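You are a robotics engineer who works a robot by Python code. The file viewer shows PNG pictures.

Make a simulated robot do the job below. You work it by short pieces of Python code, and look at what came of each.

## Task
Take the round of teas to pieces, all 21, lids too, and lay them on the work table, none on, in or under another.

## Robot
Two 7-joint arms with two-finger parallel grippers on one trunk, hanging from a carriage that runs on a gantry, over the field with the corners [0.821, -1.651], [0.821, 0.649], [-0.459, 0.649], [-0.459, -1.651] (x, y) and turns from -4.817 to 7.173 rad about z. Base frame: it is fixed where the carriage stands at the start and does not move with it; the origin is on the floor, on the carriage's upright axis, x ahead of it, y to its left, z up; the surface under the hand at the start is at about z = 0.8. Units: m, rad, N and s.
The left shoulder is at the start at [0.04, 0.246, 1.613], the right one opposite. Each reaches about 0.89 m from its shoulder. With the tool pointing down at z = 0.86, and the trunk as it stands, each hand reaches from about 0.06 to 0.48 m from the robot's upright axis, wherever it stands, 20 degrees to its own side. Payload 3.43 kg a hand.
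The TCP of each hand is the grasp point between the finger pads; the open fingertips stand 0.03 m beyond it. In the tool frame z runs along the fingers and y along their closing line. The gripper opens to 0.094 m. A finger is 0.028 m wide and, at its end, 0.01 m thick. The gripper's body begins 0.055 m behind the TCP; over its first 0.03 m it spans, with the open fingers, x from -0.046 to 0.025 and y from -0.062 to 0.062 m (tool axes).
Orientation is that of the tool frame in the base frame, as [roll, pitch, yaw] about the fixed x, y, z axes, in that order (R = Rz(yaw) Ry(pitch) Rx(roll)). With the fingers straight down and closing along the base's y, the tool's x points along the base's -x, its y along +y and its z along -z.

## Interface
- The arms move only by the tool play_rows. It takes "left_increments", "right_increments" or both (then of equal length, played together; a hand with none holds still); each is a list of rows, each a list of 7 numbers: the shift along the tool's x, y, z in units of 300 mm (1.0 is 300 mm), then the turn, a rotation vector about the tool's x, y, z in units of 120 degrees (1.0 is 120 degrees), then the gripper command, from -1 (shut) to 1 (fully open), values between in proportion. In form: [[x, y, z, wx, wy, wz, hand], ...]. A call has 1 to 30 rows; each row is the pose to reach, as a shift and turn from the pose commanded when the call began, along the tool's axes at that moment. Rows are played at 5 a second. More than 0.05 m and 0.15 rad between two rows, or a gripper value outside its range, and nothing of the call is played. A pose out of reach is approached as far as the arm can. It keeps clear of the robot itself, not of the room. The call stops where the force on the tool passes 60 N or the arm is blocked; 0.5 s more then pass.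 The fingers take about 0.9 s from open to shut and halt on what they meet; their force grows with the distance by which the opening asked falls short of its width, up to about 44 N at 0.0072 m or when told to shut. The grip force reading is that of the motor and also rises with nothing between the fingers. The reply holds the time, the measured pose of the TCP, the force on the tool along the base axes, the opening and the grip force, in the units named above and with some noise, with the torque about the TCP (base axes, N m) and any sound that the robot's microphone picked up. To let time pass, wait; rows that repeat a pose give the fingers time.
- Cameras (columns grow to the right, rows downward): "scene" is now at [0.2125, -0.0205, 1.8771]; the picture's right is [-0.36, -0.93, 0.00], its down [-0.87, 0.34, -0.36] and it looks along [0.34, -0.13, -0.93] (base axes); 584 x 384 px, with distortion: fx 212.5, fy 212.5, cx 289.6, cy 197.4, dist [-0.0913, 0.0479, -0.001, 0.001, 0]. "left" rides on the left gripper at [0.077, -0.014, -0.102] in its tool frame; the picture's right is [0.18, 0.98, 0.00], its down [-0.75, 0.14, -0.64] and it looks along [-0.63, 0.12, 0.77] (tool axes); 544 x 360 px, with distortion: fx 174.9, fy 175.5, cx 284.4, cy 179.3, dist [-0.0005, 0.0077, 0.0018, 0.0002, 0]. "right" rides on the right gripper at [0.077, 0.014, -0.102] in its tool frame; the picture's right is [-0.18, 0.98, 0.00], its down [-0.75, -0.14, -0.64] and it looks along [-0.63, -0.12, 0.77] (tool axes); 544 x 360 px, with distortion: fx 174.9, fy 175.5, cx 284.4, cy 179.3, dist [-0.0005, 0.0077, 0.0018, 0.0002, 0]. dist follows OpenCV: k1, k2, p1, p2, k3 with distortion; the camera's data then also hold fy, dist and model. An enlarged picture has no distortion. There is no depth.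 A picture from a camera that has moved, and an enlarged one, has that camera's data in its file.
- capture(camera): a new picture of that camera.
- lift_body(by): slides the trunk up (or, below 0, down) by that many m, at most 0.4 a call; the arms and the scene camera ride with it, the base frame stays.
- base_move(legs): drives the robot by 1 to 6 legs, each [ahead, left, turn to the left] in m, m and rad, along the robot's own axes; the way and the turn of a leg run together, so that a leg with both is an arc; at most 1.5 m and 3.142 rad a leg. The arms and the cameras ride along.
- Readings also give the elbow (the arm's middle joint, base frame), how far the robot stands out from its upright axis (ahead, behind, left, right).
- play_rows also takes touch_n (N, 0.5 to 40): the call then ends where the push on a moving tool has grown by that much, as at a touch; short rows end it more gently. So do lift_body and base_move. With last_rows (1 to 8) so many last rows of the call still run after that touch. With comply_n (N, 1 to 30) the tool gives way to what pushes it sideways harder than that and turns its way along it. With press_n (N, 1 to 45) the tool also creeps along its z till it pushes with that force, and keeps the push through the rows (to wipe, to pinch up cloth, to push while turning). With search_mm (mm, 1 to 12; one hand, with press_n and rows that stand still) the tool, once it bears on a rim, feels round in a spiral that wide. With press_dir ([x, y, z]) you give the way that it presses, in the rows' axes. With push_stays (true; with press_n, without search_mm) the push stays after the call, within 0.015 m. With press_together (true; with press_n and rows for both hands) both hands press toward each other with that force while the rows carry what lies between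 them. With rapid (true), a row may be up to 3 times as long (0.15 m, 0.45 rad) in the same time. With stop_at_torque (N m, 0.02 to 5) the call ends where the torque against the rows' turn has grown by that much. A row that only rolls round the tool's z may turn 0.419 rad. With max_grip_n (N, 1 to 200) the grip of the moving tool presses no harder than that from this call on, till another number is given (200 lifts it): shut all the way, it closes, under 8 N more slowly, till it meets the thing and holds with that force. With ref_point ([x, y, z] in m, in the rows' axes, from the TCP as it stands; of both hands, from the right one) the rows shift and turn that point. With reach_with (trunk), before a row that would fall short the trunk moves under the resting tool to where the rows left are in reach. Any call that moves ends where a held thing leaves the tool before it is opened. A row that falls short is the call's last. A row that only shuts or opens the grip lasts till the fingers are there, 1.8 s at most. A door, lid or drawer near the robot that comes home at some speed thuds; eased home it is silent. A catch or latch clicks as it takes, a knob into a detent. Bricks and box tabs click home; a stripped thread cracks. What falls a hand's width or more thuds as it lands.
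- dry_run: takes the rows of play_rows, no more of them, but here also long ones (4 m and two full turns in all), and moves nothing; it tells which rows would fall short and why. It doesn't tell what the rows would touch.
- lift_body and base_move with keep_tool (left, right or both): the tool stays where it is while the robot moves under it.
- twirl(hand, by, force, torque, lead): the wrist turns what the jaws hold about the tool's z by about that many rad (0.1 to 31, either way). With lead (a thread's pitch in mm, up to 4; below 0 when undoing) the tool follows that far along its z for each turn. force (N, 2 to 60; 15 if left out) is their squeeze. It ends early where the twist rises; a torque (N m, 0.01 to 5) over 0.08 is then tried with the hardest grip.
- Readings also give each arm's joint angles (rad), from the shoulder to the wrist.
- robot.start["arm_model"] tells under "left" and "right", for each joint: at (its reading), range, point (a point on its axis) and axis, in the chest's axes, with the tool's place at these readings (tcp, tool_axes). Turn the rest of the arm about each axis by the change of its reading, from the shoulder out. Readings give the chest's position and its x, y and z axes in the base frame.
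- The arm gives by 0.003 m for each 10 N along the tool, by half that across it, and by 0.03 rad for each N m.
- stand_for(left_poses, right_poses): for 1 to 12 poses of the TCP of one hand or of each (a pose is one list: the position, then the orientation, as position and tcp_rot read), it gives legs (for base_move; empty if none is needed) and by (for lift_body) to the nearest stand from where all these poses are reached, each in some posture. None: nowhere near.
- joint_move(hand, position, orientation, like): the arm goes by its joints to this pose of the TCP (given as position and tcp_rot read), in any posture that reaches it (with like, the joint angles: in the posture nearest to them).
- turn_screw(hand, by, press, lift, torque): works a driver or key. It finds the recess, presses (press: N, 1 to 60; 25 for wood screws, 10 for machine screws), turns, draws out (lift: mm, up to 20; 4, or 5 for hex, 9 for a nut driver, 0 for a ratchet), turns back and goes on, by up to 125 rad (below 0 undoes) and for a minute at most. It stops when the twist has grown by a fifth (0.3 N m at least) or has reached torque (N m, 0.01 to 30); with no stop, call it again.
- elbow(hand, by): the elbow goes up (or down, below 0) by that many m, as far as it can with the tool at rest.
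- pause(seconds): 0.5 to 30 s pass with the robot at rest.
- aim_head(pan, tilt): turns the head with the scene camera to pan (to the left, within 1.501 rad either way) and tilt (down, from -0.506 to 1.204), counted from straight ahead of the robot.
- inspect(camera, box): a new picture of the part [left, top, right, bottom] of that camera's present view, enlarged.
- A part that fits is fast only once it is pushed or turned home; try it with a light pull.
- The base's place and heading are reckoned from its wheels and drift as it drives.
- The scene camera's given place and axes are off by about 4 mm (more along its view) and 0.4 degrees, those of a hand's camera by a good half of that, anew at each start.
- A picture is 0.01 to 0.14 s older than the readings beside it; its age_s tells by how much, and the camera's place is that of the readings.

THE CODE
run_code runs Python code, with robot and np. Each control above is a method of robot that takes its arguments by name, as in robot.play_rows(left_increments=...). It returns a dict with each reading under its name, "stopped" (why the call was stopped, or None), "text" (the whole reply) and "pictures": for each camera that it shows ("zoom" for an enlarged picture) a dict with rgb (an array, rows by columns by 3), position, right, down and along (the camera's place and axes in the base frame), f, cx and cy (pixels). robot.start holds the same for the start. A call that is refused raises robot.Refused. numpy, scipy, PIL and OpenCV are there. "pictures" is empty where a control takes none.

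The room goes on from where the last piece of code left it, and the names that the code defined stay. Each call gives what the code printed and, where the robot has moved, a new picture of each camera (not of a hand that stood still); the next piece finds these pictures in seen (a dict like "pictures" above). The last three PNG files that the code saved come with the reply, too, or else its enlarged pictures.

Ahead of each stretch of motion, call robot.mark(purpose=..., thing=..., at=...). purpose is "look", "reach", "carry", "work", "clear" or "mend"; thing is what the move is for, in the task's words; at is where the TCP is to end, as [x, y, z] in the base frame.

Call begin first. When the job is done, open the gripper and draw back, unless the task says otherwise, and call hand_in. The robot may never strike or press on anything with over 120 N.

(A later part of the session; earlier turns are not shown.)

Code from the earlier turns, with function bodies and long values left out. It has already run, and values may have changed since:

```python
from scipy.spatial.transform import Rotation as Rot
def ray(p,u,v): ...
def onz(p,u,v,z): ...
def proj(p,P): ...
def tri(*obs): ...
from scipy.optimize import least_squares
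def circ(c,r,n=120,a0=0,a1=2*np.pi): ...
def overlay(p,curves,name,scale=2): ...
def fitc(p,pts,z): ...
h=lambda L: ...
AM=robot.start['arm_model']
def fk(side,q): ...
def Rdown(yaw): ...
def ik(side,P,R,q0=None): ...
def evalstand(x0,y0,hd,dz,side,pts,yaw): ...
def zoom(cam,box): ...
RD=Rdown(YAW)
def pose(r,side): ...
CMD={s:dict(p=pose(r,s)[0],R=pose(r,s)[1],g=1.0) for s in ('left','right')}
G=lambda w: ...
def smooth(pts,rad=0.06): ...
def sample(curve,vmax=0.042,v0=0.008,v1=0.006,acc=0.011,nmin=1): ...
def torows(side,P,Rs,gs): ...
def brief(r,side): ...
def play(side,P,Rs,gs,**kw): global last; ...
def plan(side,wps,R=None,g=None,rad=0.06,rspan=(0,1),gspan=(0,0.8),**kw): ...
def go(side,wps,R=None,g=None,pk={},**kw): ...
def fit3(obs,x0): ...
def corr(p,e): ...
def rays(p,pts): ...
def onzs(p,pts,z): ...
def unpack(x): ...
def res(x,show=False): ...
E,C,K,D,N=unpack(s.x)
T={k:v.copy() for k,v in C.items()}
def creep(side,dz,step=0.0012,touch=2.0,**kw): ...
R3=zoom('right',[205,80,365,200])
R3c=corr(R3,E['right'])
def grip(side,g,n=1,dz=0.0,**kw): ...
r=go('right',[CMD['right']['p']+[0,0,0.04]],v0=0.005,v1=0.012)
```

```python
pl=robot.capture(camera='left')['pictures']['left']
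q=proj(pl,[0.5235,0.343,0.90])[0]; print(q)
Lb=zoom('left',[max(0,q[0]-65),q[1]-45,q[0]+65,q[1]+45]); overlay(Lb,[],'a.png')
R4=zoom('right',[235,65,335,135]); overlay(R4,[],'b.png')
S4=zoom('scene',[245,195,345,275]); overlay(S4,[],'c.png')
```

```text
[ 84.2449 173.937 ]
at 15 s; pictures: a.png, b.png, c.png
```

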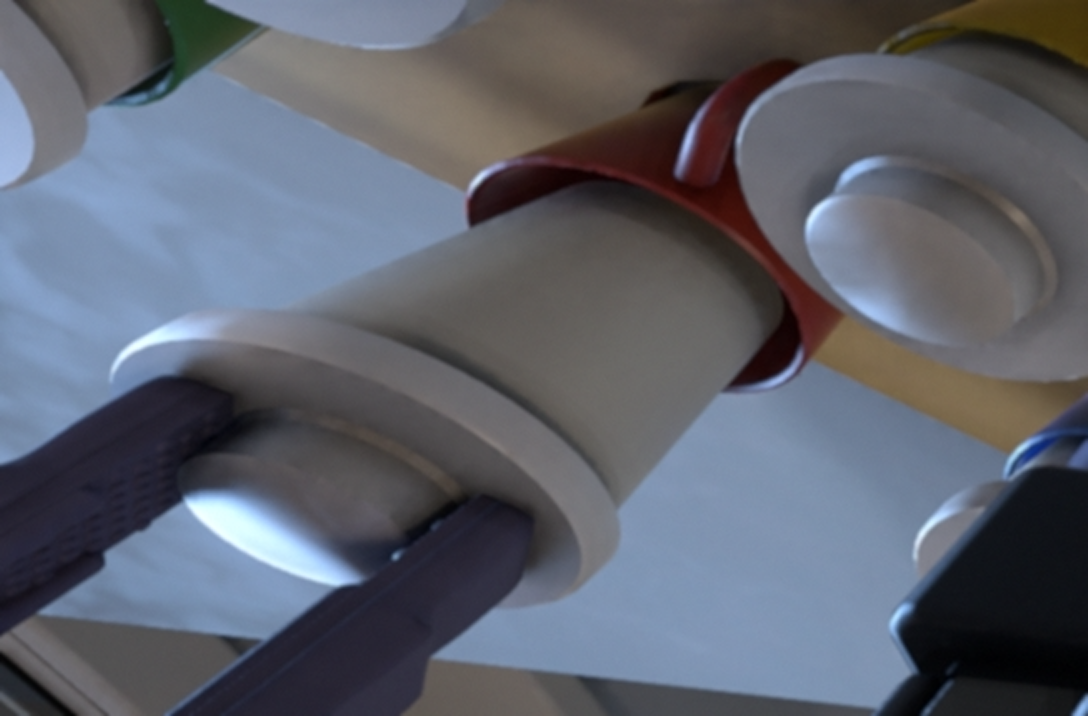

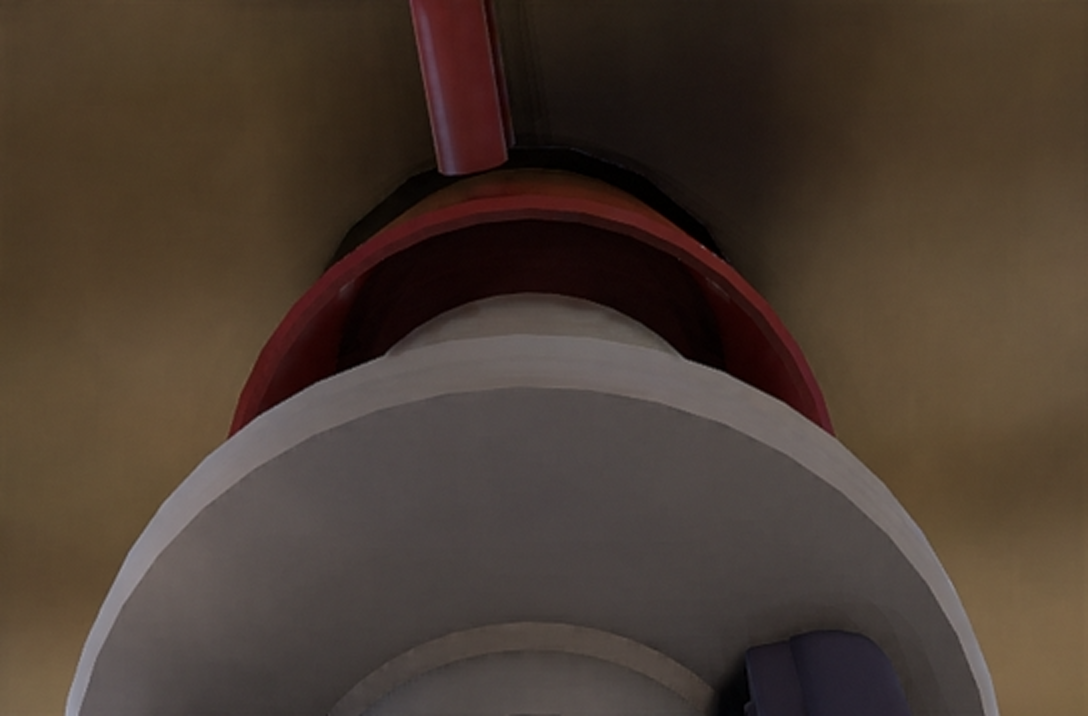

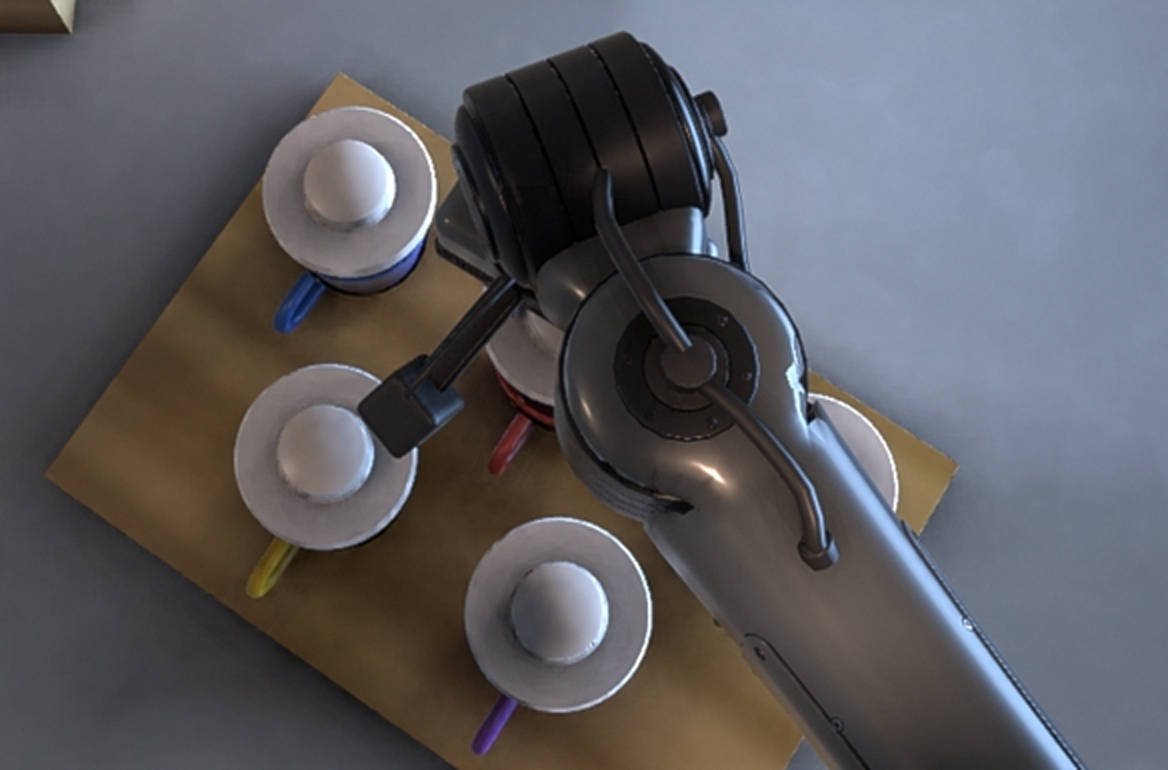

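```python
Lbc=corr(Lb,E['left']); R4c=corr(R4,E['right'])
ax=np.array([0.5236,0.3425])
def sil(p,pts,ax):
    out=[]
    for d in rays(p,pts):
        o=np.array(p['position']); t=(ax-o[:2])@d[:2]/(d[:2]@d[:2]); X=o+t*d
        out.append((round(float(X[2]),4),round(float(np.linalg.norm(X[:2]-ax)),4)))
    return out
print(sil(Lbc,h([(300,303),(380,268),(470,230),(560,193)]),ax))
print(sil(Lbc,h([(622,505),(670,453),(725,392),(775,328)]),ax))
for z in (0.86,0.865,0.87,0.875,0.88):
    print(z,np.linalg.norm(onzs(R4c,h([(385,357),(440,315),(530,292),(620,315),(685,358)]),z)[:,:2]-ax,axis=1))
overlay(Lbc,[circ([*ax,.9394],.0388),circ([*ax,.9335],.0388),circ([*ax,.9335],.034),circ([*ax,.867],.026),circ([*T['red'],.869],.0357)],'a.png')
overlay(R4c,[circ([*ax,.9394],.0388),circ([*ax,.9335],.0388),circ([*ax,.9335],.034),circ([*ax,.867],.026),circ([*T['red'],.869],.0357)],'b.png')
S5=zoom('scene',[125,235,235,325]); overlay(S5,[],'c.png')
```

```text
[(0.9152, 0.0305), (0.8997, 0.0287), (0.8808, 0.0262), (0.86, 0.0233)]
[(0.9175, 0.0337), (0.9008, 0.032), (0.8798, 0.0296), (0.8569, 0.0257)]
0.86 [0.0225 0.023  0.0239 0.0244 0.0255]
0.865 [0.0233 0.0242 0.0251 0.0254 0.0261]
0.87 [0.0243 0.0253 0.0263 0.0265 0.0269]
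0.875 [0.0252 0.0265 0.0276 0.0276 0.0276]
0.88 [0.0262 0.0277 0.0288 0.0287 0.0284]
at 15 s; pictures: a.png, b.png, c.png
```

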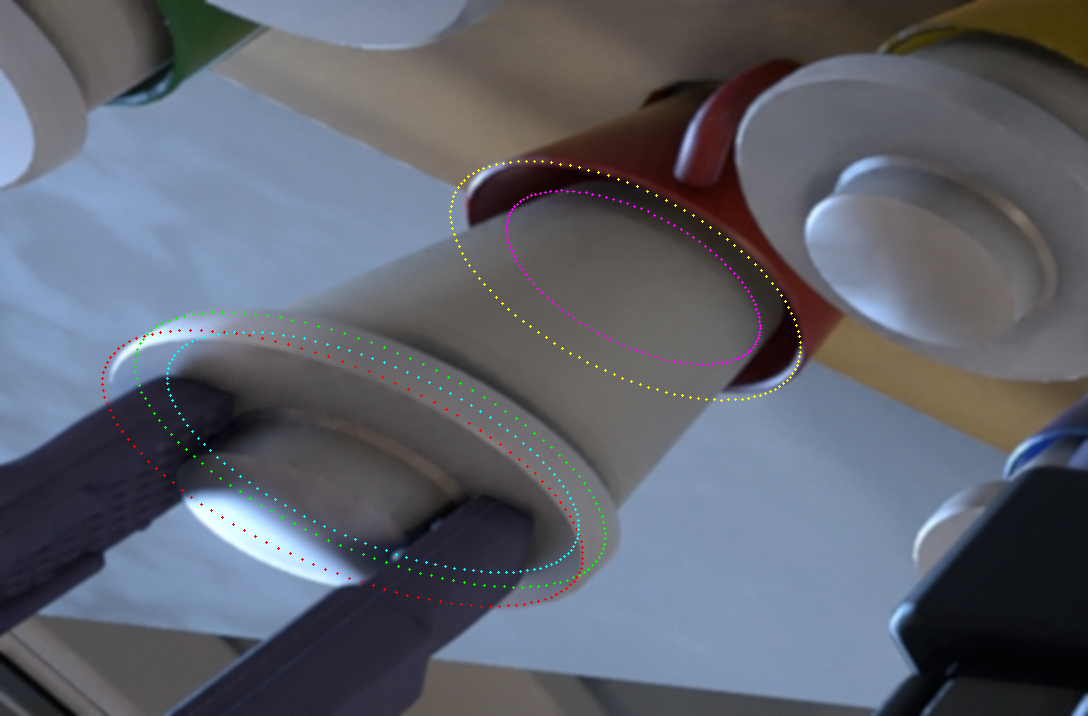

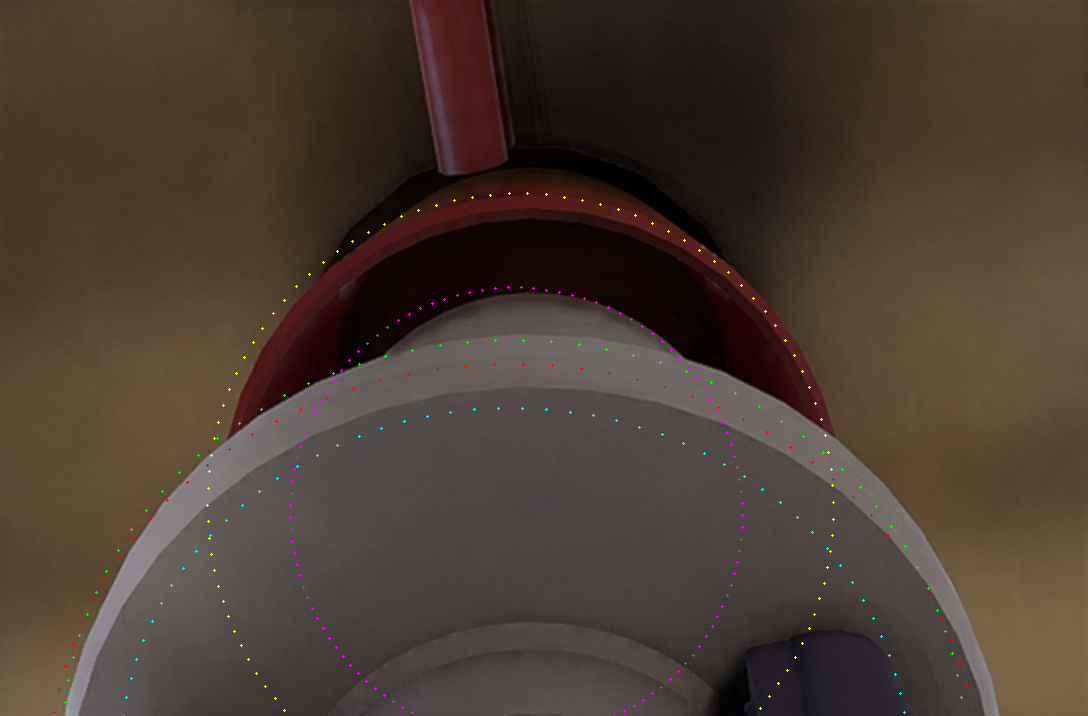

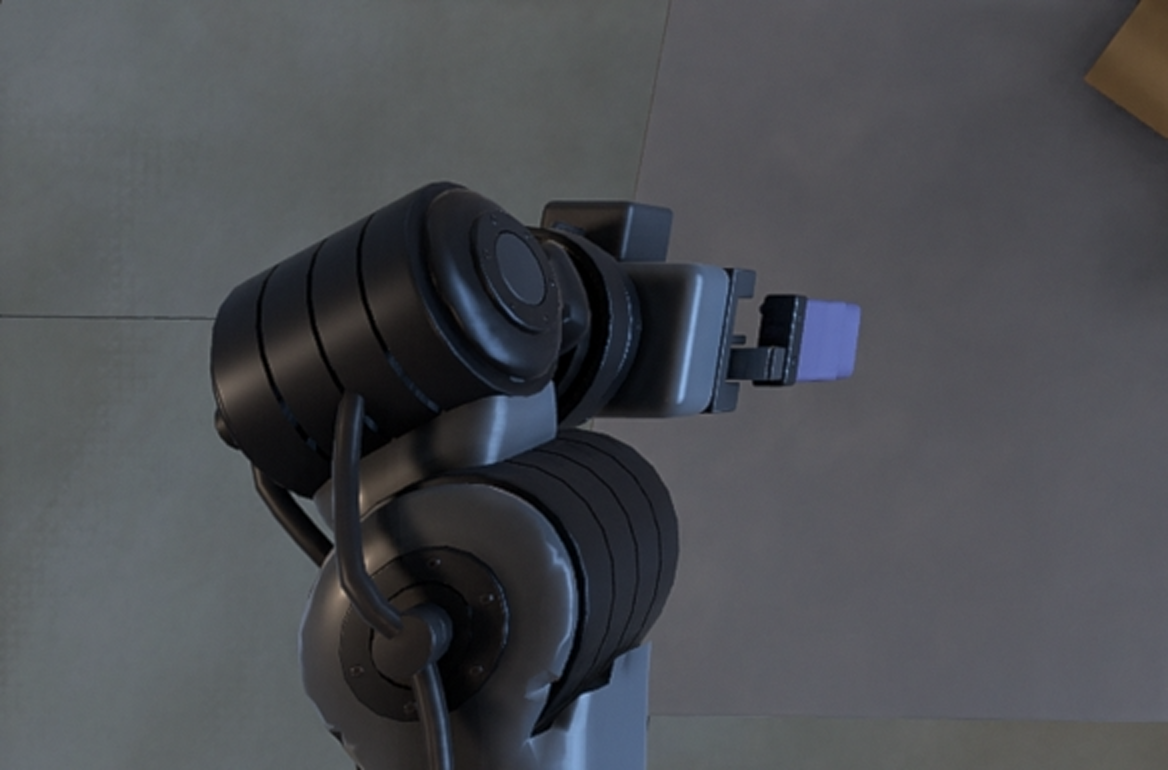

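```python
TH=np.radians(38)
def Rside(phi,th=TH):
    phi=np.radians(phi)
    z=np.array([np.cos(th)*np.cos(phi),np.cos(th)*np.sin(phi),-np.sin(th)])
    y=np.array([-np.sin(phi),np.cos(phi),0]); return np.stack([np.cross(y,z),y,z],1)
def side_tcp(xy,zb,phi): return np.array([xy[0],xy[1],zb+0.029])-0.024*Rside(phi)[:,2]
CMD['right']['p']=pose(last,'right')[0]*0.7+CMD['right']['p']*0.3
H=np.array([0.47,0.24]); HZ=1.045; PHI=28
gL=side_tcp(H,HZ-0.105,PHI); back=-np.array([np.cos(np.radians(PHI)),np.sin(np.radians(PHI)),-0.2])
preL=gL+0.075*back
print(gL,preL)
def dry(**kw):
    a={s+'_increments':torows(s,[p for p,R in v],[R for p,R in v],[CMD[s]['g']]*len(v)) for s,v in kw.items()}
    d=robot.dry_run(**a); print(d['text']); return d
up=CMD['right']['p']+[0,0,0.06]; hR=np.array([*H,HZ])
dry(left=[(preL,Rside(PHI)),(preL,Rside(PHI)),(gL,Rside(PHI)),(gL,Rside(PHI))],right=[(up,RD),(hR,RD),(hR,RD),(hR+[0,0,.03],RD)])
for xy,ph in [((0.12,0.40),75),((0.225,0.40),70),((0.11,0.29),65),((0.21,0.285),60),((0.12,0.18),50)]:
    dry(left=[(gL,Rside(PHI)),(side_tcp(xy,0.9,ph),Rside(ph)),(side_tcp(xy,0.8,ph),Rside(ph))])
dry(right=[(np.array([*T['blue'],1.0]),RD),(np.array([*T['blue'],0.928]),RD)])
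dry(right=[(np.array([0.71,0.42,0.95]),RD),(np.array([0.71,0.42,0.84]),RD),(np.array([0.91,0.39,0.84]),RD)])
```

```text
[0.4533 0.2311 0.9838] [0.3871 0.1959 0.9988]
left hand would fall short: row 1, 2, 3, 4 (row 1: the arm would meet the robot's body; short by 0.158 m and 1.047 rad; another posture of the arm reaches the last pose; with reach_with the robot looks for a place from which the rows are in reach)
left hand would fall short: row 1, 2, 3 (row 1: the arm would meet the robot's body; short by 0.219 m and 1.065 rad; another posture of the arm reaches the last pose; with reach_with the robot looks for a place from which the rows are in reach)
left hand would fall short: row 1, 2, 3 (row 1: the arm would meet the robot's body; short by 0.219 m and 1.065 rad; another posture of the arm reaches the last pose; with reach_with the robot looks for a place from which the rows are in reach)
left hand would fall short: row 1, 2, 3 (row 1: the arm would meet the robot's body; short by 0.219 m and 1.065 rad; another posture of the arm reaches the last pose; with reach_with the robot looks for a place from which the rows are in reach)
left hand would fall short: row 1, 2, 3 (row 1: the arm would meet the robot's body; short by 0.219 m and 1.065 rad; another posture of the arm reaches the last pose; with reach_with the robot looks for a place from which the rows are in reach)
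left hand would fall short: row 1, 2, 3 (row 1: the arm would meet the robot's body; short by 0.219 m and 1.065 rad; another posture of the arm reaches the last pose; with reach_with the robot looks for a place from which the rows are in reach)
every row is in reach
every row is in reach
at 15 s; pictures: scene
```

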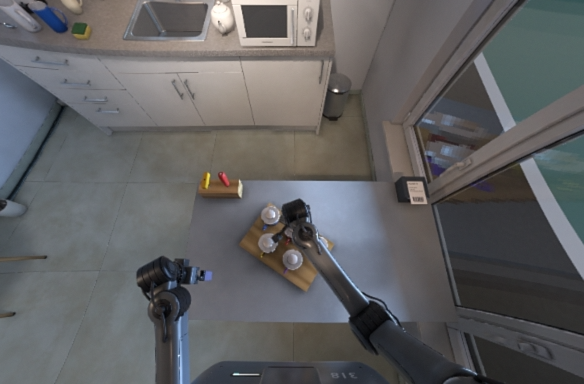

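```python
def dry(show=True,**kw):
    a={s+'_increments':torows(s,[p for p,R in v],[R for p,R in v],[CMD[s]['g']]*len(v)) for s,v in kw.items()}
    d=robot.dry_run(**a)
    if show: print(d['text'][:260])
    return d
def lpre(H,ph,zb=0.94):
    g=side_tcp(H,zb,ph); return g,g-0.075*np.array([np.cos(np.radians(ph)),np.sin(np.radians(ph)),-0.2])
for Hc,ph in [((0.47,0.24),45),((0.47,0.24),60),((0.47,0.30),30),((0.47,0.30),45),((0.47,0.30),60),((0.5235,0.343),30),((0.5235,0.343),45),((0.42,0.33),50)]:
    g,p=lpre(Hc,ph); print(Hc,ph)
    dry(left=[(p,Rside(ph)),(g,Rside(ph))])
    dry(left=[(np.array([0.24,0.27,1.0]),Rside(80,np.radians(65))),(p,Rside(ph)),(g,Rside(ph))])
```

```text
(0.47, 0.24) 45
left hand would fall short: row 1, 2 (row 1: the arm would meet the robot's body; short by 0.176 m and 0.925 rad; another posture of the arm reaches the last pose; with reach_with the robot looks for a place from which the rows are in reach)
left hand would fall short: row 1, 2, 3 (row 1: the arm would meet the robot's body; short by 0.07 m and 0.244 rad; another posture of the arm reaches the last pose; with reach_with the robot looks for a place from which the rows are in reach)
(0.47, 0.24) 60
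left hand would fall short: row 1, 2 (row 1: the arm would meet the robot's body; short by 0.193 m and 0.838 rad; another posture of the arm reaches the last pose; with reach_with the robot looks for a place from which the rows are in reach)
left hand would fall short: row 1, 2, 3 (row 1: the arm would meet the robot's body; short by 0.07 m and 0.244 rad; another posture of the arm reaches the last pose; with reach_with the robot looks for a place from which the rows are in reach)
(0.47, 0.3) 30
left hand would fall short: row 1, 2 (row 1: the arm would meet the robot's body; short by 0.172 m and 1.012 rad; another posture of the arm reaches the last pose; with reach_with the robot looks for a place from which the rows are in reach)
left hand would fall short: row 1, 2, 3 (row 1: the arm would meet the robot's body; short by 0.07 m and 0.244 rad; another posture of the arm reaches the last pose; with reach_with the robot looks for a place from which the rows are in reach)
(0.47, 0.3) 45
left hand would fall short: row 1, 2 (row 1: the arm would meet the robot's body; short by 0.177 m and 0.873 rad; another posture of the arm reaches the last pose; with reach_with the robot looks for a place from which the rows are in reach)
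left hand would fall short: row 1, 2, 3 (row 1: the arm would meet the robot's body; short by 0.07 m and 0.244 rad; another posture of the arm reaches the last pose; with reach_with the robot looks for a place from which the rows are in reach)
(0.47, 0.3) 60
left hand would fall short: row 1, 2 (row 1: the arm would meet the robot's body; short by 0.191 m and 0.803 rad; another posture of the arm reaches the last pose; with reach_with the robot looks for a place from which the rows are in reach)
left hand would fall short: row 1, 2, 3 (row 1: the arm would meet the robot's body; short by 0.07 m and 0.244 rad; another posture of the arm reaches the last pose; with reach_with the robot looks for a place from which the rows are in reach)
(0.5235, 0.343) 30
left hand would fall short: row 1, 2 (row 1: the arm would meet the robot's body; short by 0.218 m and 1.012 rad; another posture of the arm reaches the last pose; with reach_with the robot looks for a place from which the rows are in reach)
left hand would fall short: row 1, 2, 3 (row 1: the arm would meet the robot's body; short by 0.07 m and 0.244 rad; another posture of the arm reaches the last pose; with reach_with the robot looks for a place from which the rows are in reach)
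(0.5235, 0.343) 45
left hand would fall short: row 1, 2 (row 1: the arm would meet the robot's body; short by 0.226 m and 0.873 rad; the last pose is in reach with the trunk moved by -0.05 m; with reach_with the robot looks for a place from which the rows are in reach)
left hand would fall short: row 1, 2, 3 (row 1: the arm would meet the robot's body; short by 0.07 m and 0.244 rad; the last pose is in reach with the trunk moved by -0.05 m; with reach_with the robot looks for a place from which the rows are in reach)
(0.42, 0.33) 50
left hand would fall short: row 1, 2 (row 1: the arm would meet the robot's body; short by 0.157 m and 0.855 rad; another posture of the arm reaches the last pose; with reach_with the robot looks for a place from which the rows are in reach)
left hand would fall short: row 1, 2, 3 (row 1: the arm would meet the robot's body; short by 0.07 m and 0.244 rad; another posture of the arm reaches the last pose; with reach_with the robot looks for a place from which the rows are in reach)
at 15 s; pictures: scene
```

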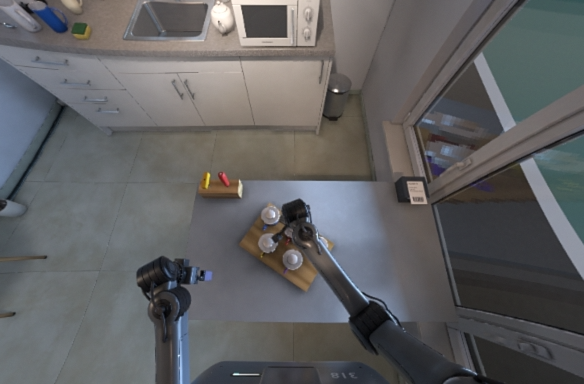

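```python
def chest(): return np.array(last['chest position']),np.array(last['chest axes']).T
def ikb(side,P,R,q0,w2=None):
    c,A=chest(); m=AM[side]; lo,hi=np.array(m['range']).T; mid=(lo+hi)/2
    Pc,Rc=A.T@(P-c),A.T@R
    def f(q):
        p,r,_,_=fk(side,q)
        return np.r_[(p-Pc)*10,Rot.from_matrix(r@Rc.T).as_rotvec(),0.01*((q-mid)/(hi-lo)*2)**3*np.array([1,0,1,1,1,1,1]),0.01*(q[1]-(0.35 if w2 is None else w2))*(1 if w2 is None else 10)]
    s=least_squares(f,np.clip(q0,lo+1e-3,hi-1e-3),bounds=(lo,hi),max_nfev=100)
    return s.x,round(float(np.linalg.norm(s.fun[:6])),4)
def fkb(side,q):
    c,A=chest(); p,R,pts,_=fk(side,q); return c+A@p,A@R,pts@A.T+c
qL=np.array(last['left_joint angles']); print(fkb('left',qL)[0],last['left_position'])
for Hc,ph in [((0.47,0.24),28),((0.47,0.24),45),((0.47,0.28),45)]:
    g,p=lpre(Hc,ph)
    for w2 in (0.1,0.35,0.6):
        q,e=ikb('left',p,Rside(ph),np.array([-0.3,0.3,0,1.6,-0.3,-0.5,0]),w2); q2,e2=ikb('left',g,Rside(ph),q,w2)
        print(Hc,ph,np.round(q,2),e,np.round(q2,2),e2,'elbow',fkb('left',q)[2][3])
for xy,ph in [((0.12,0.40),75),((0.225,0.40),70),((0.11,0.29),65),((0.21,0.285),60),((0.12,0.18),50),((0.21,0.18),50)]:
    q2,e2=ikb('left',side_tcp(xy,0.803,ph),Rside(ph),q); print(xy,np.round(q2,2),e2)
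```

```text
[0.1868 0.153  1.0512] [0.1875, 0.1533, 1.0532]
(0.47, 0.24) 28 [-0.57  0.1   0.16  1.95 -1.12 -0.43 -0.11] 0.0001 [-0.47  0.1  -0.07  1.85 -0.91 -0.5  -0.15] 0.0 elbow [ 0.2267 -0.1837  1.215 ]
(0.47, 0.24) 28 [-0.58  0.35 -0.05  1.97 -0.88 -0.32  0.  ] 0.0 [-0.41  0.35 -0.3   1.87 -0.69 -0.39  0.02] 0.0 elbow [ 0.1516 -0.1766  1.2311]
(0.47, 0.24) 28 [-0.53  0.6  -0.28  1.99 -0.63 -0.24  0.13] 0.0 [-0.27  0.6  -0.61  1.89 -0.44 -0.31  0.2 ] 0.0 elbow [ 0.0822 -0.1464  1.2542]
(0.47, 0.24) 45 [-0.8   0.1  -0.02  2.05 -0.62 -0.38 -0.18] 0.0 [-0.61  0.1  -0.21  1.93 -0.46 -0.45 -0.19] 0.0 elbow [ 0.2342 -0.247   1.2571]
(0.47, 0.24) 45 [-0.77  0.35 -0.22  2.07 -0.38 -0.33 -0.05] 0.0 [-0.52  0.35 -0.44  1.94 -0.24 -0.41 -0.01] 0.0 elbow [ 0.1572 -0.2273  1.2621]
(0.47, 0.24) 45 [-0.66  0.6  -0.47  2.07 -0.13 -0.3   0.1 ] 0.0 [-0.32  0.6  -0.78  1.94  0.02 -0.39  0.21] 0.0 elbow [ 0.0867 -0.1824  1.2707]
(0.47, 0.28) 45 [-0.68  0.1  -0.02  2.01 -0.66 -0.43 -0.12] 0.0 [-0.5   0.1  -0.21  1.87 -0.49 -0.49 -0.13] 0.0 elbow [ 0.2339 -0.2154  1.2331]
(0.47, 0.28) 45 [-0.65  0.35 -0.22  2.02 -0.43 -0.37  0.02] 0.0 [-0.4   0.35 -0.45  1.88 -0.28 -0.44  0.07] 0.0 elbow [ 0.1572 -0.196   1.24  ]
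(0.47, 0.28) 45 [-0.54  0.6  -0.48  2.03 -0.18 -0.34  0.18] 0.0 [-0.2   0.6  -0.81  1.89 -0.04 -0.41  0.3 ] 0.0 elbow [ 0.0869 -0.1518  1.2534]
(0.12, 0.4) [-0.08  0.36  0.09  0.99 -0.48  0.05  0.07] 0.0
(0.225, 0.4) [-0.12  0.36 -0.2   1.15 -0.27  0.01  0.2 ] 0.0
(0.11, 0.29) [-0.3   0.4   0.23  1.09 -0.71  0.15 -0.08] 0.0
(0.21, 0.285) [-0.38  0.36  0.04  1.28 -0.54  0.09 -0.02] 0.0
(0.12, 0.18) [-0.47  0.52  0.16  1.09 -0.85  0.35 -0.23] 0.0
(0.21, 0.18) [-0.56  0.39  0.12  1.31 -0.72  0.2  -0.2 ] 0.0
at 15 s; pictures: none, as the robot has not moved
```

```python
H=np.array([0.46,0.25]); PHI=40
gL,preL=lpre(H,PHI,HZ-0.105)
qpre,e=ikb('left',preL,Rside(PHI),np.array([-0.3,0.3,0,1.6,-0.3,-0.5,0]),0.35); print(qpre,e,preL)
for t in np.linspace(0,1,9):
    p,R,pts=fkb('left',qL+(qpre-qL)*t)
    tips=[p+R@[0,s*0.052,0.03] for s in (-1,1)]; cam=p+R@[0.085,-0.014,-0.11]
    print(round(t,2),p,'tips',tips[0],tips[1],'cam',cam)
print(Rot.from_matrix(Rside(PHI)).as_euler('xyz'))
```

```text
[-0.7018  0.3507 -0.121   2.0364 -0.5826 -0.3235 -0.0013] 0.0 [0.3881 0.1896 0.9988]
0.0 [0.1868 0.153  1.0512] tips [0.2388 0.1532 1.0212] [0.1348 0.1527 1.0212] cam [0.2012 0.0682 1.1613]
0.12 [0.1817 0.1798 1.0397] tips [0.2304 0.178  1.0046] [0.1274 0.1884 1.0155] cam [0.1965 0.0823 1.1386]
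0.25 [0.1879 0.2065 1.0302] tips [0.234  0.2032 0.9919] [0.1339 0.2241 1.0108] cam [0.1958 0.0966 1.1162]
0.38 [0.2056 0.2292 1.0218] tips [0.2506 0.2248 0.9822] [0.1541 0.2557 1.006 ] cam [0.2001 0.1097 1.094 ]
0.5 [0.2336 0.2445 1.0141] tips [0.2788 0.2385 0.9751] [0.1866 0.2793 1.0004] cam [0.2101 0.1197 1.0721]
0.62 [0.2694 0.2495 1.0071] tips [0.3162 0.2408 0.9704] [0.2285 0.2915 0.9942] cam [0.2255 0.1244 1.051 ]
0.75 [0.3097 0.2422 1.0015] tips [0.3585 0.2294 0.969 ] [0.2763 0.2902 0.9879] cam [0.2452 0.1218 1.0311]
0.88 [0.3505 0.222  0.9983] tips [0.4013 0.2037 0.9719] [0.3258 0.2744 0.9828] cam [0.2677 0.1105 1.0136]
1.0 [0.3881 0.1896 0.9988] tips [0.4396 0.165  0.9803] [0.3727 0.2447 0.9803] cam [0.2906 0.0896 0.9995]
[-3.1416  0.9076 -2.4435]
at 15 s; pictures: none, as the robot has not moved
```

```python
def sync(r,side,a=0.5):
    p,R=pose(r,side); CMD[side]['p']=CMD[side]['p']*(1-a)+p*a
robot.mark(purpose='reach',thing='insert of the red tea',at=list(map(float,gL)))
r=robot.joint_move(hand='left',position=list(map(float,preL)),orientation=list(map(float,Rot.from_matrix(Rside(PHI)).as_euler('xyz'))),like=list(map(float,qpre)))
last=r; brief(r,'left'); print(r['left_joint angles'])
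CMD['left'].update(p=preL.copy(),R=Rside(PHI))
assert r['stopped'] is None and np.linalg.norm(pose(r,'left')[0]-preL)<0.004
robot.mark(purpose='carry',thing='lid and insert of the red tea',at=[*H,HZ])
c=CMD['right']['p']
r=go('right',[[c[0],c[1],HZ],[*H,HZ]],rad=0.03)
pl=robot.capture(camera='left')['pictures']['left']
overlay(corr(pl,E['left']),[circ([*H,HZ-0.029],.0388),circ([*H,HZ-0.036],.0388),circ([*H,HZ-0.105],.0245)],'a.png')
dry(left=[(gL,Rside(PHI))]);
```

```text
left t 17.8 p [0.3871, 0.1894, 0.9997] rot [-3.14, 0.907, -2.443] F [0.6, -0.1, -1.0] w 0.0939 gf 0.1  
[-0.703, 0.36, -0.126, 2.035, -0.576, -0.319, 0.002]
right t 19.8 p [0.4597, 0.2492, 1.0444] rot [-3.141, 0.003, -2.114] F [-0.5, 0.5, 0.3] w 0.0376 gf 11.4  
   > right joints allow a turn about the tool's z of: [2.443, -1.222]
every row is in reach
at 20 s; pictures: scene, right, left, a.png
```

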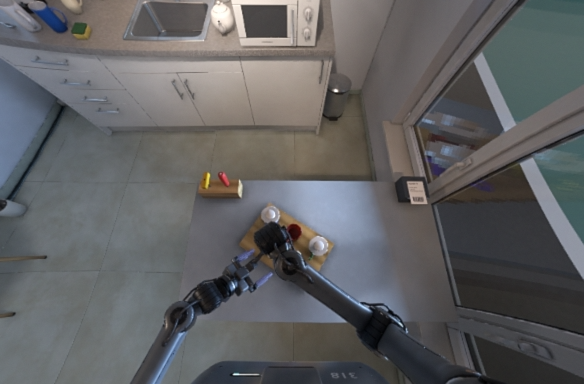

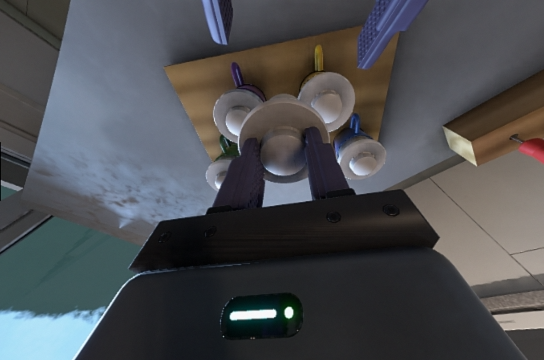

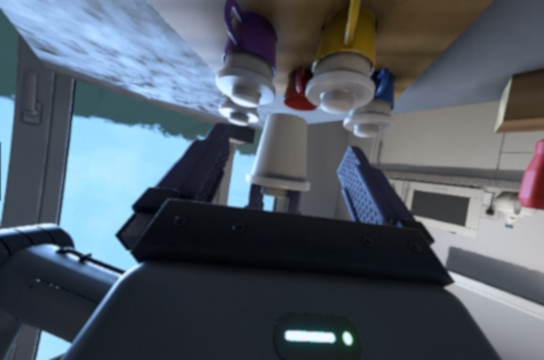

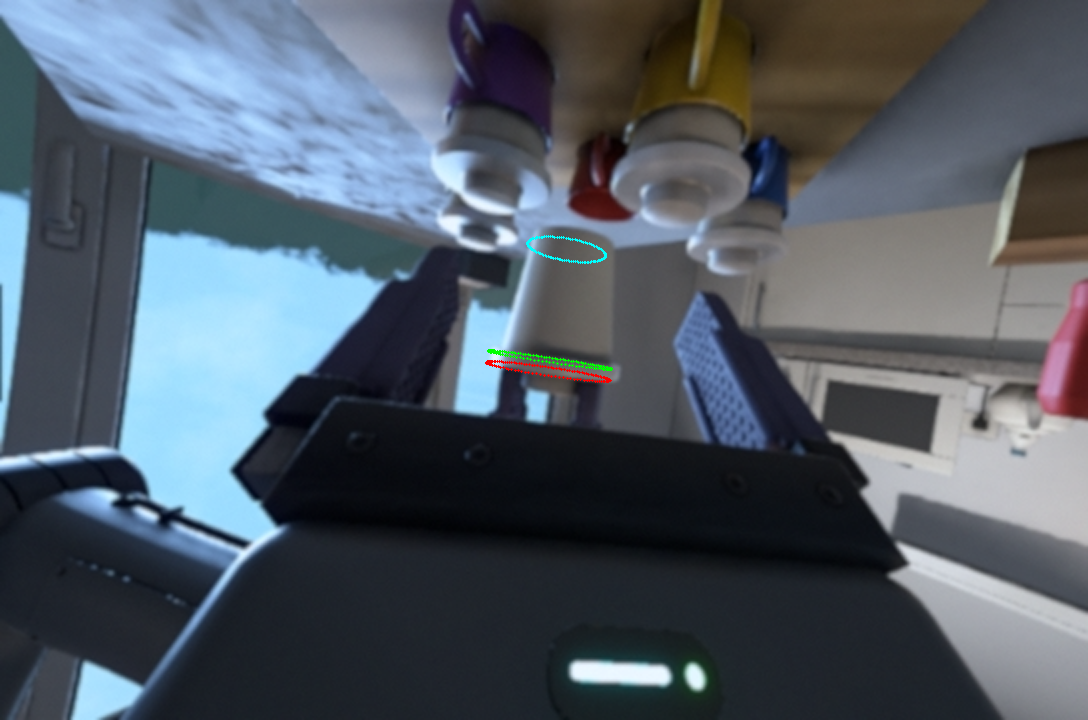

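```python
Lc=zoom('left',[205,95,385,215]); Lcc=corr(Lc,E['left'])
pL,RL=pose(last,'left'); pR,RR=pose(last,'right'); print(pL,pR)
def tipsq(p,R,w): return np.array([p+R@[x,s*w/2,0.03] for s in (-1,1) for x in np.linspace(-.014,.014,8)])
overlay(Lcc,[circ([*H,HZ-0.029],.0388),circ([*H,HZ-0.036],.0388),circ([*H,HZ-0.105],.0245),tipsq(pL,RL,0.094),tipsq(pR,RR,0.0376)],'a.png')
Rc=zoom('right',[180,0,420,160]); Rcc=corr(Rc,E['right'])
overlay(Rcc,[tipsq(pL,RL,0.094),circ([*H,HZ-0.029],.0388),circ([*H,HZ-0.105],.0245),circ([*T['purple'],.899],.0388),circ([*T['yellow'],.899],.0388)],'b.png')
Sc=zoom('scene',[200,200,340,310]); Scc=corr(Sc,E['scene'])
overlay(Scc,[tipsq(pL,RL,0.094),circ([*T['red'],.869],.0357),circ([*T['green'],.899],.0388),circ([*T['blue'],.899],.0388)],'c.png')
```

```text
[0.3875 0.1893 0.9996] [0.4597 0.2492 1.0444]
at 20 s; pictures: a.png, b.png, c.png
```

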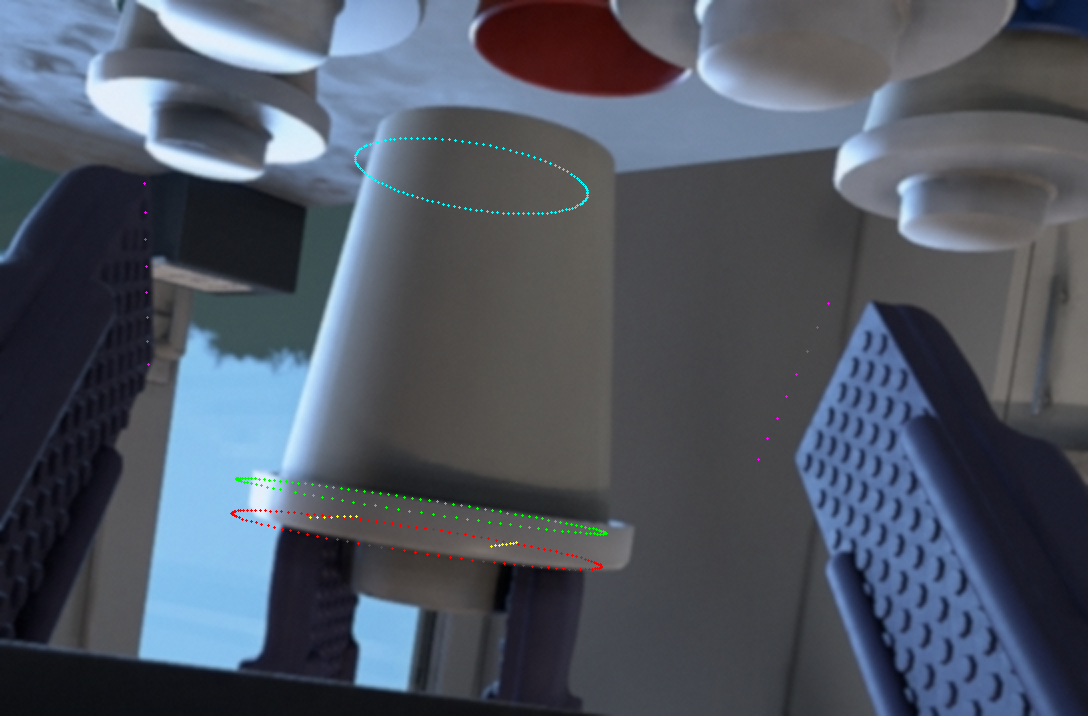

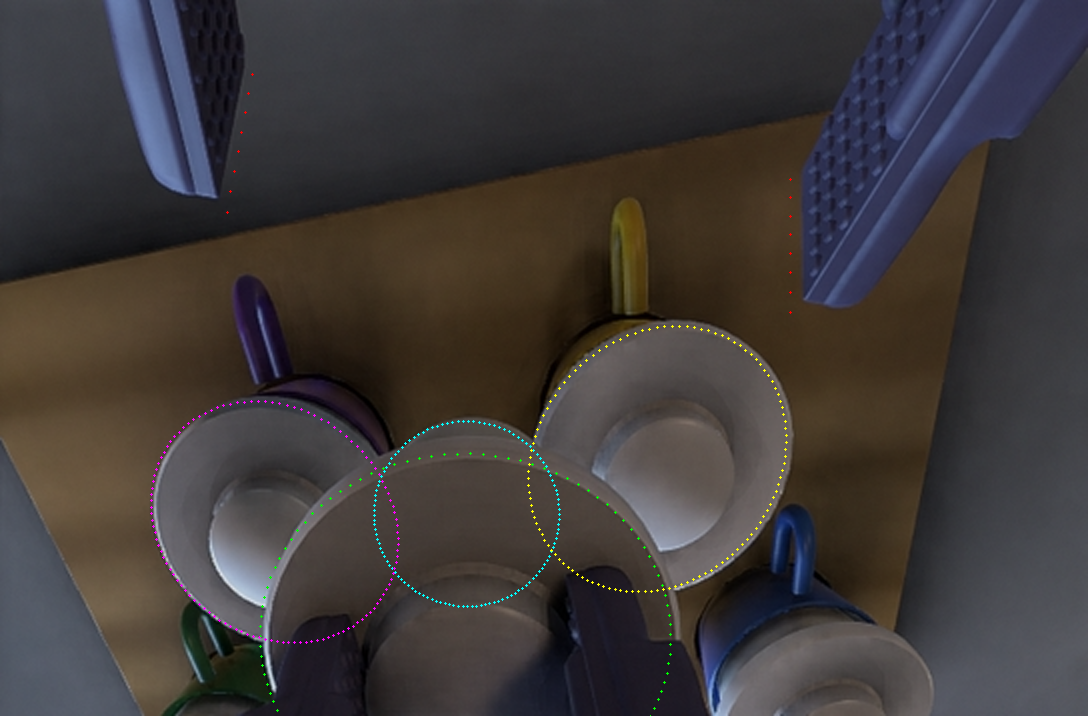

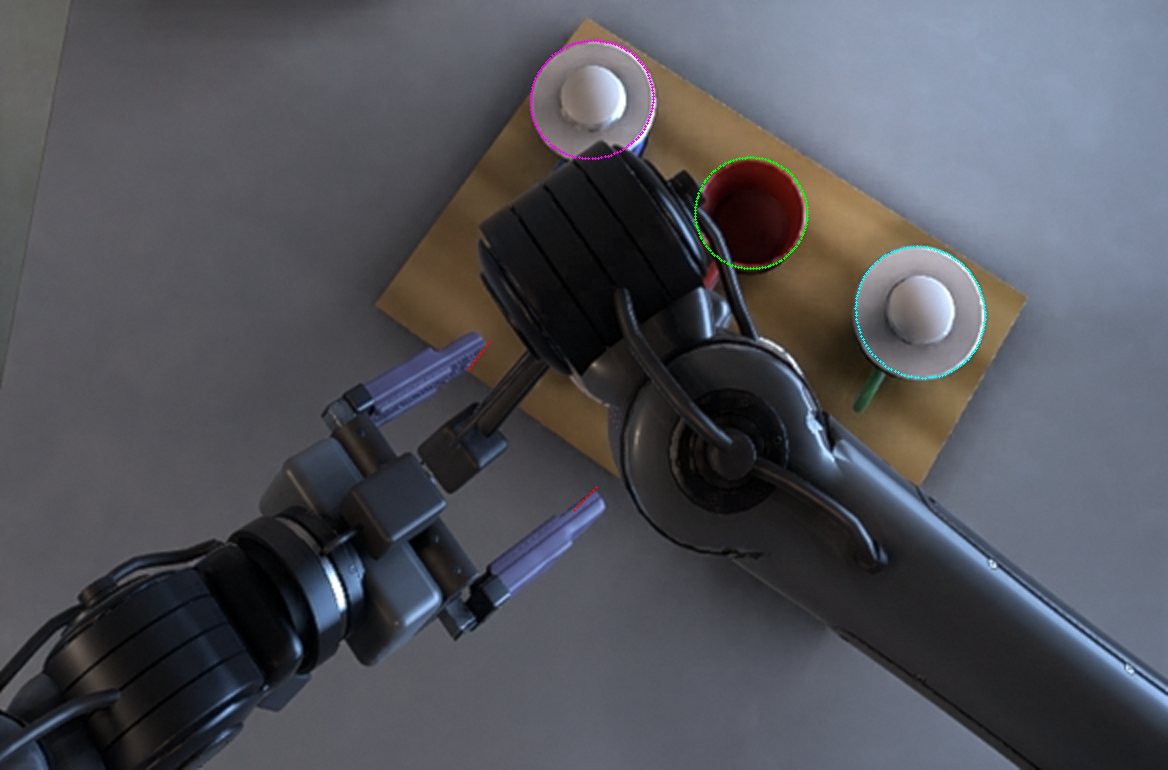

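```python
def side_tcp(xy,zb,phi): return np.array([xy[0],xy[1],zb+0.0315])-0.023*Rside(phi)[:,2]
ZB=HZ-0.1115
sync(last,'left'); sync(last,'right')
gL=side_tcp(H,ZB,PHI)
robot.mark(purpose='reach',thing='insert of the red tea',at=list(map(float,gL)))
r=go('left',[gL],g=G(0.086),pk=dict())
print(r['right_ft_force'])
r=grip('left',-1,max_grip_n=16)
print(r['right_ft_force'],r['right_wrist_torque'],r['left_wrist_torque'])
Lc=zoom('left',[185,85,405,230]);Rc=zoom('right',[180,40,400,200])
```

```text
left t 21.5 p [0.4469, 0.2386, 0.9797] rot [-3.14, 0.907, -2.443] F [-0.8, -0.4, -0.1] w 0.0858 gf 0.1  
   > left joints allow a turn about the tool's z of: [3.491, -1.745]
[-0.1, -0.7, 0.9]
left t 25.0 p [0.447, 0.2389, 0.9798] rot [-3.136, 0.908, -2.433] F [0.0, 0.1, -0.5] w 0.054 gf 10.9  
   > left joints allow a turn about the tool's z of: [3.491, -1.745]
[0.4, 0.3, 0.0] [-0.02, 0.04, -0.06] [-0.01, -0.03, 0.11]
at 25 s; pictures: scene, left, 077_zoom.png, 078_zoom.png
```

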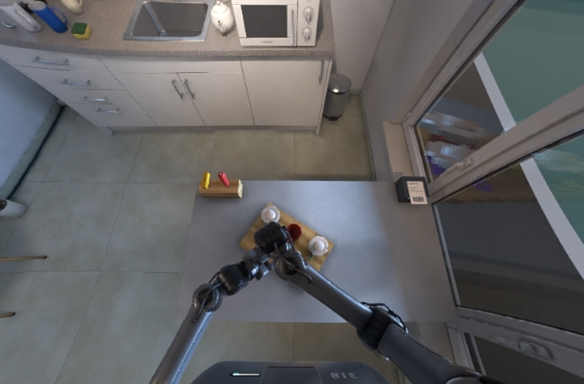

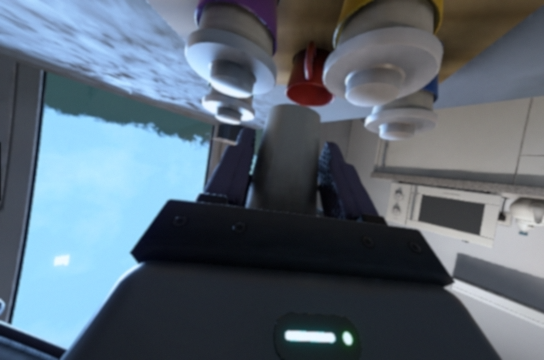

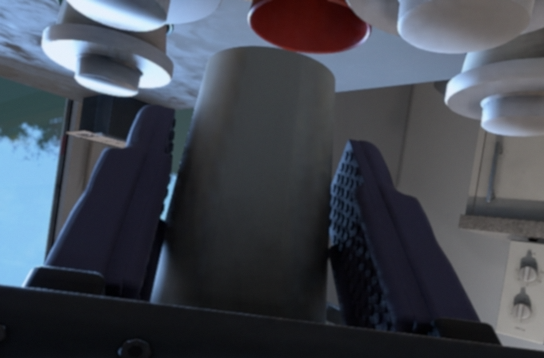

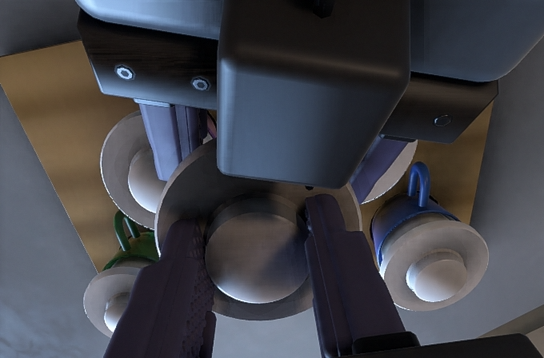

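```python
robot.mark(purpose='work',thing='lid of the red tea',at=[*H,HZ+0.025])
r=creep('right',0.025,step=0.002,touch=14,max_grip_n=25)
brief(r,'left')
Lc=zoom('left',[185,85,405,230]);Rc=zoom('right',[180,40,400,200])
```

```text
right t 28.1 p [0.4587, 0.2503, 1.0701] rot [-3.138, 0.003, -2.107] F [-0.6, 0.5, -0.5] w 0.0372 gf 26.2  
   > right joints allow a turn about the tool's z of: [2.269, -1.047]
   > heard: pop
left t 28.1 p [0.4464, 0.2391, 0.979] rot [-3.139, 0.907, -2.44] F [0.1, -0.8, 0.8] w 0.0498 gf 12.6  
   > right joints allow a turn about the tool's z of: [2.269, -1.047]
   > heard: pop
at 28 s; pictures: scene, right, left, 081_zoom.png, 082_zoom.png
```

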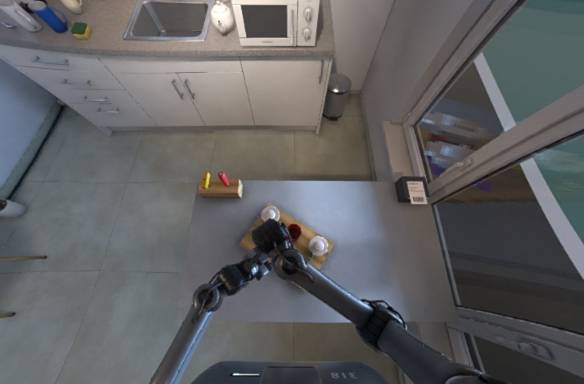

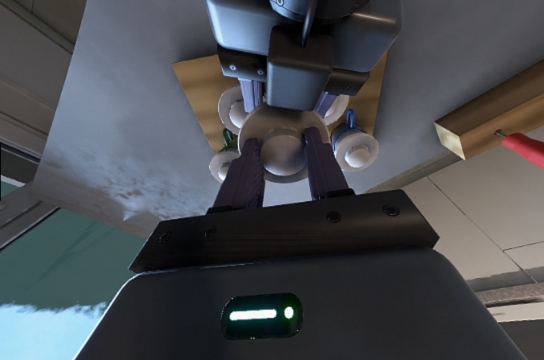

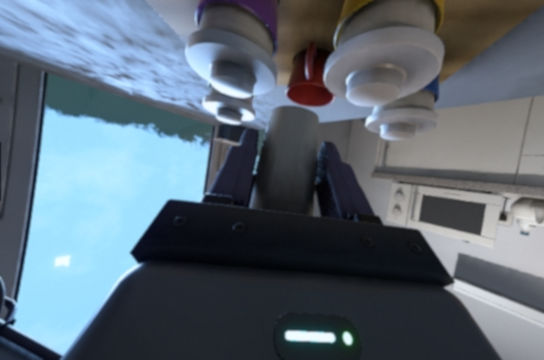

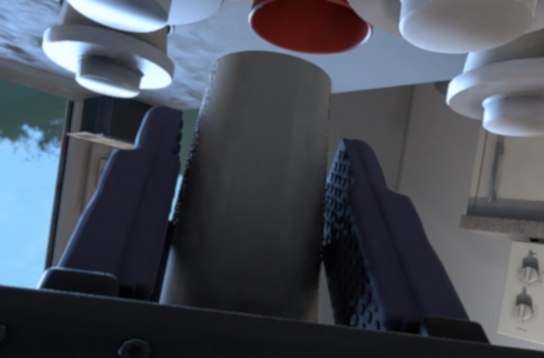

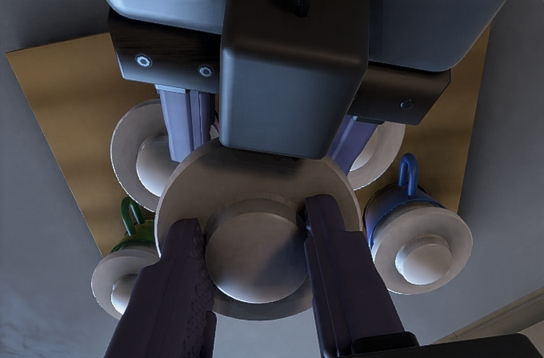

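```python
LID=[(0.71,0.42),(0.81,0.41),(0.91,0.39),(0.80,0.305),(0.90,0.285)]
r=grip('left',-1,max_grip_n=6)
robot.mark(purpose='carry',thing='lid of the red tea',at=[*LID[0],0.84])
x,y=LID[0]
r=go('right',[[x-0.02,y-0.015,1.02],[x,y,0.96],[x,y,0.856]],rad=0.08)
brief(r,'left')
Sc=zoom('scene',[225,215,315,290]);Lc=zoom('left',[185,45,405,230])
```

```text
left t 29.0 p [0.4464, 0.2391, 0.9788] rot [-3.137, 0.904, -2.44] F [0.5, 0.2, 0.2] w 0.0502 gf 10.2  
   > left joints allow a turn about the tool's z of: [3.491, -1.745]
right t 32.4 p [0.7086, 0.4212, 0.8579] rot [-3.138, 0.003, -2.107] F [0.2, 0.3, 0.0] w 0.0372 gf 26.2  
   > right joints allow a turn about the tool's z of: [0.873, -6.109]
left t 32.4 p [0.4464, 0.2391, 0.9788] rot [-3.137, 0.904, -2.44] F [-1.2, -0.1, 0.4] w 0.0509 gf 7.8  
   > right joints allow a turn about the tool's z of: [0.873, -6.109]
at 32 s; pictures: scene, right, 086_zoom.png, 087_zoom.png
```

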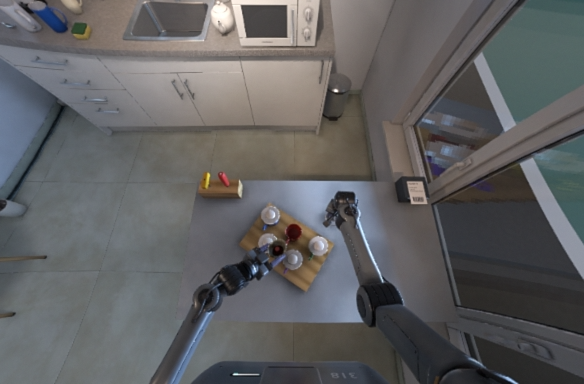

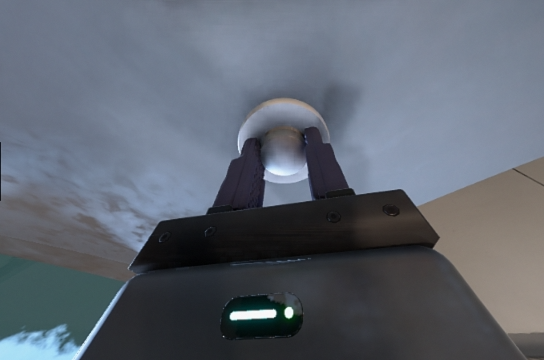

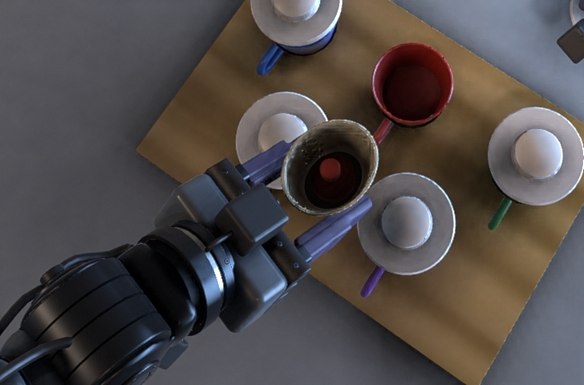

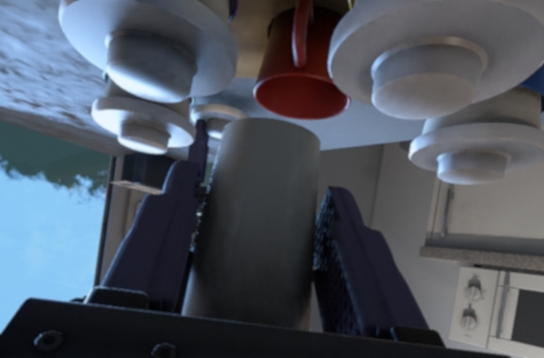

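```python
Sd=zoom('scene',[255,232,300,266]); overlay(Sd,[],'a.png')
im=np.clip((Sd['rgb']/255.)**0.5*255,0,255); q=dict(Sd); q['rgb']=im; overlay(q,[],'b.png')
print(Sd['f'])
```

```text
2351.5
at 32 s; pictures: a.png, b.png
```

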